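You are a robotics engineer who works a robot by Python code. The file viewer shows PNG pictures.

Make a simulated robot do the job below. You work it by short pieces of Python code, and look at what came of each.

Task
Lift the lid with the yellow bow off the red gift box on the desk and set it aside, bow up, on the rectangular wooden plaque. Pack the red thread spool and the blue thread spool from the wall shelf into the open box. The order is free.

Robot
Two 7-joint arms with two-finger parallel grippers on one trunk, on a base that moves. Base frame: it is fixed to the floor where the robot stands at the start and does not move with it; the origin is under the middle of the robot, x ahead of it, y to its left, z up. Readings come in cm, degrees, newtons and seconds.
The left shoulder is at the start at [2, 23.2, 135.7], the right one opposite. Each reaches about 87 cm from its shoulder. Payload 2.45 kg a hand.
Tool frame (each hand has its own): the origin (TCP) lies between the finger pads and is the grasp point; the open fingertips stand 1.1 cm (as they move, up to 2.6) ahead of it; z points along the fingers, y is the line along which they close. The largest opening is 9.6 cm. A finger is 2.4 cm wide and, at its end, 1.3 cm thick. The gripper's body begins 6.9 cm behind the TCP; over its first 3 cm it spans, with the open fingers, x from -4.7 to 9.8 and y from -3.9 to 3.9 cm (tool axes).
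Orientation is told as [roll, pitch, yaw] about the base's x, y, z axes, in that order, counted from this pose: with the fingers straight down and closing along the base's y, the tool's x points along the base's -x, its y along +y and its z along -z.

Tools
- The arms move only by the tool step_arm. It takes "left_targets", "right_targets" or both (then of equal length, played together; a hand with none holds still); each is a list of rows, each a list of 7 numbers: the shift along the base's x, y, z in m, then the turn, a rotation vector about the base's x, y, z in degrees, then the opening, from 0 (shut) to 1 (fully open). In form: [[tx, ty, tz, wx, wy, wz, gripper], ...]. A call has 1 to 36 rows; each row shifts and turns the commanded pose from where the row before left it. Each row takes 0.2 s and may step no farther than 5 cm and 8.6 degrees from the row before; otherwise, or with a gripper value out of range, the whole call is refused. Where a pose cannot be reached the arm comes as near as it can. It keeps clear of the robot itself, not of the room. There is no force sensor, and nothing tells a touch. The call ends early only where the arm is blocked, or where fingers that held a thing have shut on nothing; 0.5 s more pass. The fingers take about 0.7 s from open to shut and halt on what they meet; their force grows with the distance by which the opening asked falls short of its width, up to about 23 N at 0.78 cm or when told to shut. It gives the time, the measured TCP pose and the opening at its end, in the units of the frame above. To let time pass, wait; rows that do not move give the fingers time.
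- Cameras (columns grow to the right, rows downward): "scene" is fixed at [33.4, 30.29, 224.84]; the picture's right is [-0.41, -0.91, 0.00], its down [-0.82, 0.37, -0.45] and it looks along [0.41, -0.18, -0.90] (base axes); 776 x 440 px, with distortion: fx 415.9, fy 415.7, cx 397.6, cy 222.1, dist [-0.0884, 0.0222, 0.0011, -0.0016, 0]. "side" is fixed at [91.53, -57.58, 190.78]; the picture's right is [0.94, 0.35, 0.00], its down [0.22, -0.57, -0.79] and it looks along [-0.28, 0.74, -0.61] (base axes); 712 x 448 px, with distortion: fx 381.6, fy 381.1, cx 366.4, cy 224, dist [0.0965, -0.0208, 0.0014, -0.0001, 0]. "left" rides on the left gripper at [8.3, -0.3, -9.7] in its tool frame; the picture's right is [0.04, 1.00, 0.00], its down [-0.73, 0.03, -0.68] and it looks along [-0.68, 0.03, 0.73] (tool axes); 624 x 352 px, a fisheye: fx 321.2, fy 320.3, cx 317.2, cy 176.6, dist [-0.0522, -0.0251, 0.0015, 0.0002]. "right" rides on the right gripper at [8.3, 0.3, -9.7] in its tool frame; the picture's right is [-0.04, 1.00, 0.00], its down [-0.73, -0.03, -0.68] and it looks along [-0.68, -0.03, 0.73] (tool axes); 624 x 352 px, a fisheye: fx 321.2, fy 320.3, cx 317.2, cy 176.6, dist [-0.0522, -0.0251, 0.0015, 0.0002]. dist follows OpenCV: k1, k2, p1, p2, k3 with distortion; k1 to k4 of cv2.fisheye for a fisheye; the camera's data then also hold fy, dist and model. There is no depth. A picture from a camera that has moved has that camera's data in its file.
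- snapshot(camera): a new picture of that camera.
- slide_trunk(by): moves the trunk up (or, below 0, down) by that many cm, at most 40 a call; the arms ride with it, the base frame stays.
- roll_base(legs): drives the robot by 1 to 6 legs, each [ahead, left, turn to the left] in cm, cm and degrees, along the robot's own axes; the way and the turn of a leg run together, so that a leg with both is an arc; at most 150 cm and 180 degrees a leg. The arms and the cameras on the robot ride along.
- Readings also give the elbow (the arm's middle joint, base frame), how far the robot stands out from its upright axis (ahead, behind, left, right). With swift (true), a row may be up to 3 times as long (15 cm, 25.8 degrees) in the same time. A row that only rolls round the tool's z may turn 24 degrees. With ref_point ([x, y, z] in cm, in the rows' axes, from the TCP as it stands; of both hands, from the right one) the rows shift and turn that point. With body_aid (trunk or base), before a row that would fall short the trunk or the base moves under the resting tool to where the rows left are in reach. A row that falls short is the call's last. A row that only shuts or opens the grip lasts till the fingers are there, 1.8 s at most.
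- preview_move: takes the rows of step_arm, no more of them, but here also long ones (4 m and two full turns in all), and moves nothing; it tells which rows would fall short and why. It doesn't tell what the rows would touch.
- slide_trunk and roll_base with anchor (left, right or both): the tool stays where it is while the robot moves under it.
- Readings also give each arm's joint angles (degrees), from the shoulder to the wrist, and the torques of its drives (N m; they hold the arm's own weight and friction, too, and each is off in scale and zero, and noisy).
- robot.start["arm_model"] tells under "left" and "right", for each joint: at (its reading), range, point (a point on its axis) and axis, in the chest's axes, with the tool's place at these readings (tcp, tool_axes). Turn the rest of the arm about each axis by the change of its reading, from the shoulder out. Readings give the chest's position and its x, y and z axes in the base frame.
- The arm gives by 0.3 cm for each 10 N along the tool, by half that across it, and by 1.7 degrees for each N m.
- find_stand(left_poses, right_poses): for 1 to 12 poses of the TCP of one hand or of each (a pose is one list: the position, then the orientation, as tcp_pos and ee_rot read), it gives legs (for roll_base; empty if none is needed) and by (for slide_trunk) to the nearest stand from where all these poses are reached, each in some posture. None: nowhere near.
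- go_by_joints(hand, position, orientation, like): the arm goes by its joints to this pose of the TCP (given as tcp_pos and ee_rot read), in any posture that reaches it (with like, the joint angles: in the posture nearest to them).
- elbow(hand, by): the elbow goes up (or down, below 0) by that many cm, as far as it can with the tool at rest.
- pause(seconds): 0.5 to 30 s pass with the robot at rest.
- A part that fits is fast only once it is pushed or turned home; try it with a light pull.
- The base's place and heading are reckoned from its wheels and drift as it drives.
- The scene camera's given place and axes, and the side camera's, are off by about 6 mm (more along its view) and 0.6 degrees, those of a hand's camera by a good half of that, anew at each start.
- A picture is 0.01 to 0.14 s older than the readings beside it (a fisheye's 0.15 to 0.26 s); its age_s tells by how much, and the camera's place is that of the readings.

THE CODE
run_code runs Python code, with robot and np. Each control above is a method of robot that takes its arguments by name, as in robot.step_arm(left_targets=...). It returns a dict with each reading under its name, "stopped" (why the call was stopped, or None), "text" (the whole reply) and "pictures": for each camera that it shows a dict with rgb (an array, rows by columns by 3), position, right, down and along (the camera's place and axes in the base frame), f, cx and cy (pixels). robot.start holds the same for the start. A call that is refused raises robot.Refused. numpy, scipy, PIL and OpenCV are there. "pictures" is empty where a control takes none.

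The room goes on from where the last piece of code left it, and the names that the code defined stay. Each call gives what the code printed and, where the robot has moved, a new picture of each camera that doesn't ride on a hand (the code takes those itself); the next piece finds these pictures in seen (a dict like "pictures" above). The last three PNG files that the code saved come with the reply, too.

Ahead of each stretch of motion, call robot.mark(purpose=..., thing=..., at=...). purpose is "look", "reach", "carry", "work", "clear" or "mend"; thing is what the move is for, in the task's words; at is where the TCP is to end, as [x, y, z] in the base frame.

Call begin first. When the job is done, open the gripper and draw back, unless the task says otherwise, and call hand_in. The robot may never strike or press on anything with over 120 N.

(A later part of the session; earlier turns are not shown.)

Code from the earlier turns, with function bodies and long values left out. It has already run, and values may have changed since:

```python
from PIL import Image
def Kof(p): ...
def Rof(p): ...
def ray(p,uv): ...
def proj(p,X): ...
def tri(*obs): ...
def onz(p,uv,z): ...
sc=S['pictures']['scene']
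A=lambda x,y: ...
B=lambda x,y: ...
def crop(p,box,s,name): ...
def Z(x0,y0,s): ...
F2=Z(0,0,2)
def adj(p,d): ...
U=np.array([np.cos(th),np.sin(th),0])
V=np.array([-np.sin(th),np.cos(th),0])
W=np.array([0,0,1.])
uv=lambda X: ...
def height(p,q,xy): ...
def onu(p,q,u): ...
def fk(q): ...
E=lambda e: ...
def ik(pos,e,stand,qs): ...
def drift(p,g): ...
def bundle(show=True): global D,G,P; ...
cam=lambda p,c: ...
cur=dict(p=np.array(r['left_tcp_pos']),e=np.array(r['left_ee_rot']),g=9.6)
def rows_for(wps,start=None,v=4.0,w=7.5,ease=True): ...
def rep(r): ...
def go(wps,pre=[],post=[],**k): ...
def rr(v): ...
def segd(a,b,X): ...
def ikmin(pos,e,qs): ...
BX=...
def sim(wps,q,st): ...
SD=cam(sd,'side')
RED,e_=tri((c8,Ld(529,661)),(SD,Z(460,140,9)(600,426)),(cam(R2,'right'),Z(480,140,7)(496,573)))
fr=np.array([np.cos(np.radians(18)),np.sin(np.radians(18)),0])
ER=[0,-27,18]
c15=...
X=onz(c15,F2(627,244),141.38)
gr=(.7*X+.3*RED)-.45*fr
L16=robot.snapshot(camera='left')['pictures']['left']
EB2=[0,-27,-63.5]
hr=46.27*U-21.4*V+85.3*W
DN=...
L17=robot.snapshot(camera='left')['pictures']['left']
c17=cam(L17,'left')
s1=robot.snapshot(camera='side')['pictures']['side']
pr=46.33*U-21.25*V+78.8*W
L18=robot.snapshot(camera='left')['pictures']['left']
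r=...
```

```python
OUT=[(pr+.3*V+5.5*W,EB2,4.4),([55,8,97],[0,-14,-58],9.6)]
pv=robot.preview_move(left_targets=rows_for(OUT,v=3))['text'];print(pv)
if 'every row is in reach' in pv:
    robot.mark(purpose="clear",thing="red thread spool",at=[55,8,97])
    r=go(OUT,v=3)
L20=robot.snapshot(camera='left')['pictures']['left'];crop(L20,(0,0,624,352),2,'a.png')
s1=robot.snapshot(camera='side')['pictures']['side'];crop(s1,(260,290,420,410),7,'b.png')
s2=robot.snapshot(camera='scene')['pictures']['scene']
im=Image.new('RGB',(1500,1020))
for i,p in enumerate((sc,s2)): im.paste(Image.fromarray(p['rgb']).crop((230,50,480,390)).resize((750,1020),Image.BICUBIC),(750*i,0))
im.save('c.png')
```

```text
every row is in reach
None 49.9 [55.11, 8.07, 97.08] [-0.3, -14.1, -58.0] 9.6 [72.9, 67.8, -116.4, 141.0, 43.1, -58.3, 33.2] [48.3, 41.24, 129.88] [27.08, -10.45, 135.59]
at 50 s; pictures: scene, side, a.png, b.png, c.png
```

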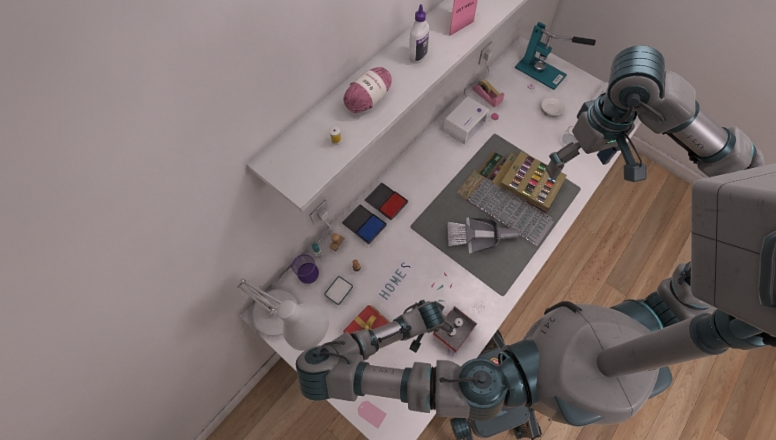

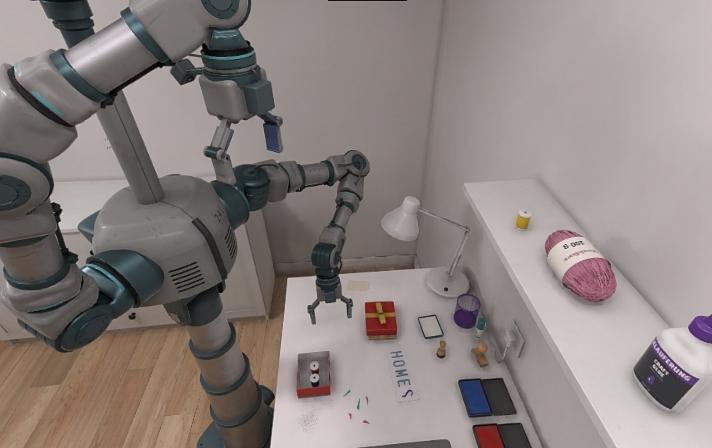

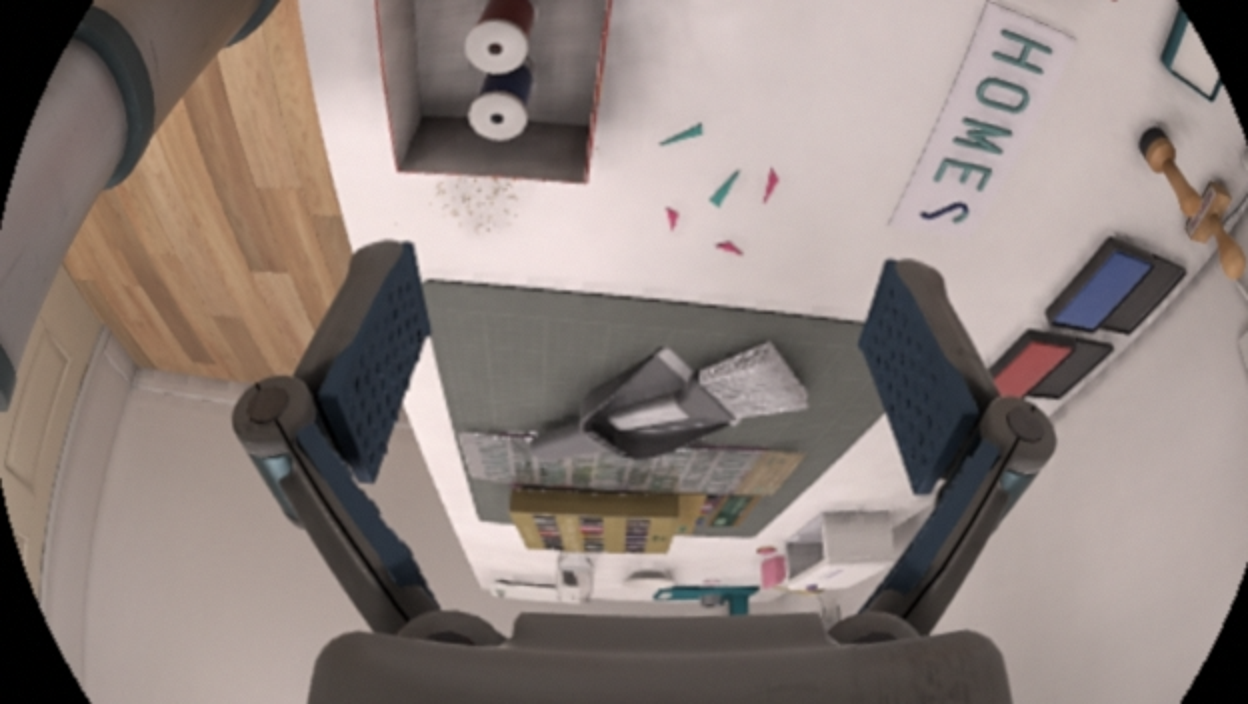

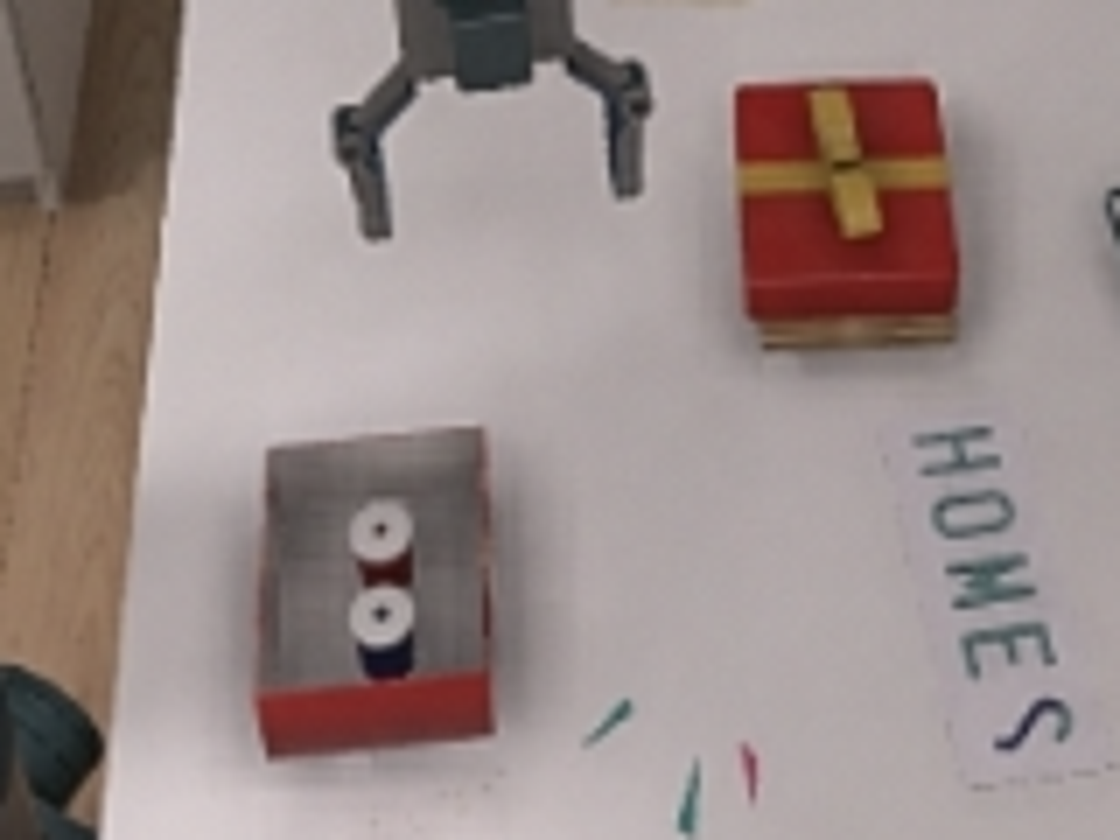

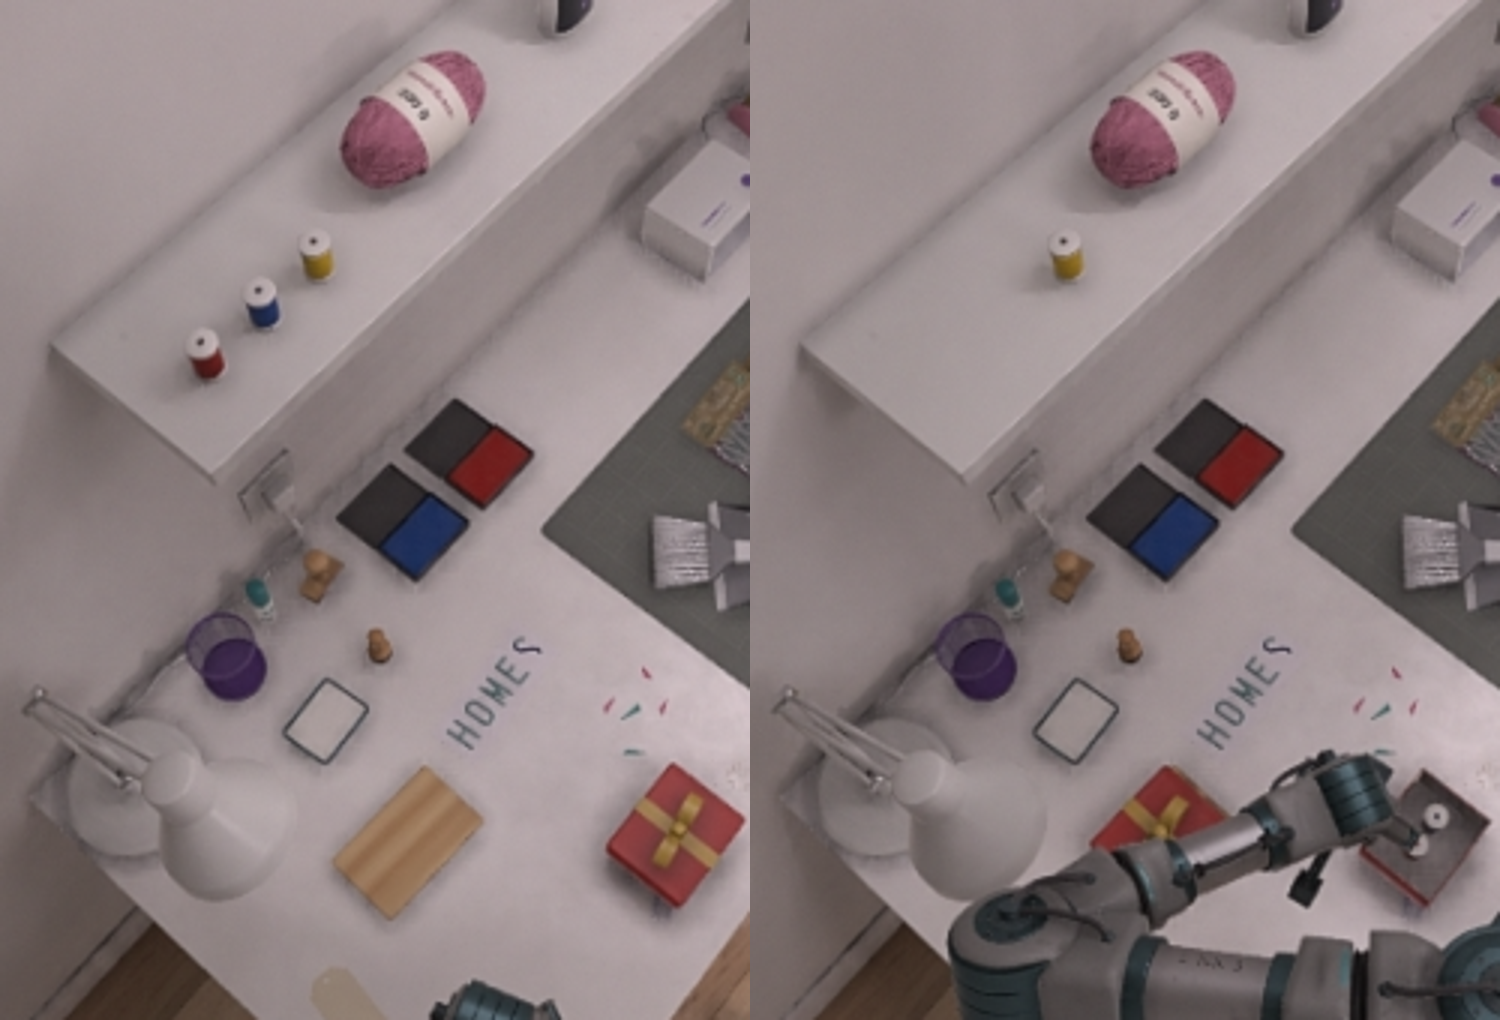

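Request:
hand_in()

```text
Handed in.
```

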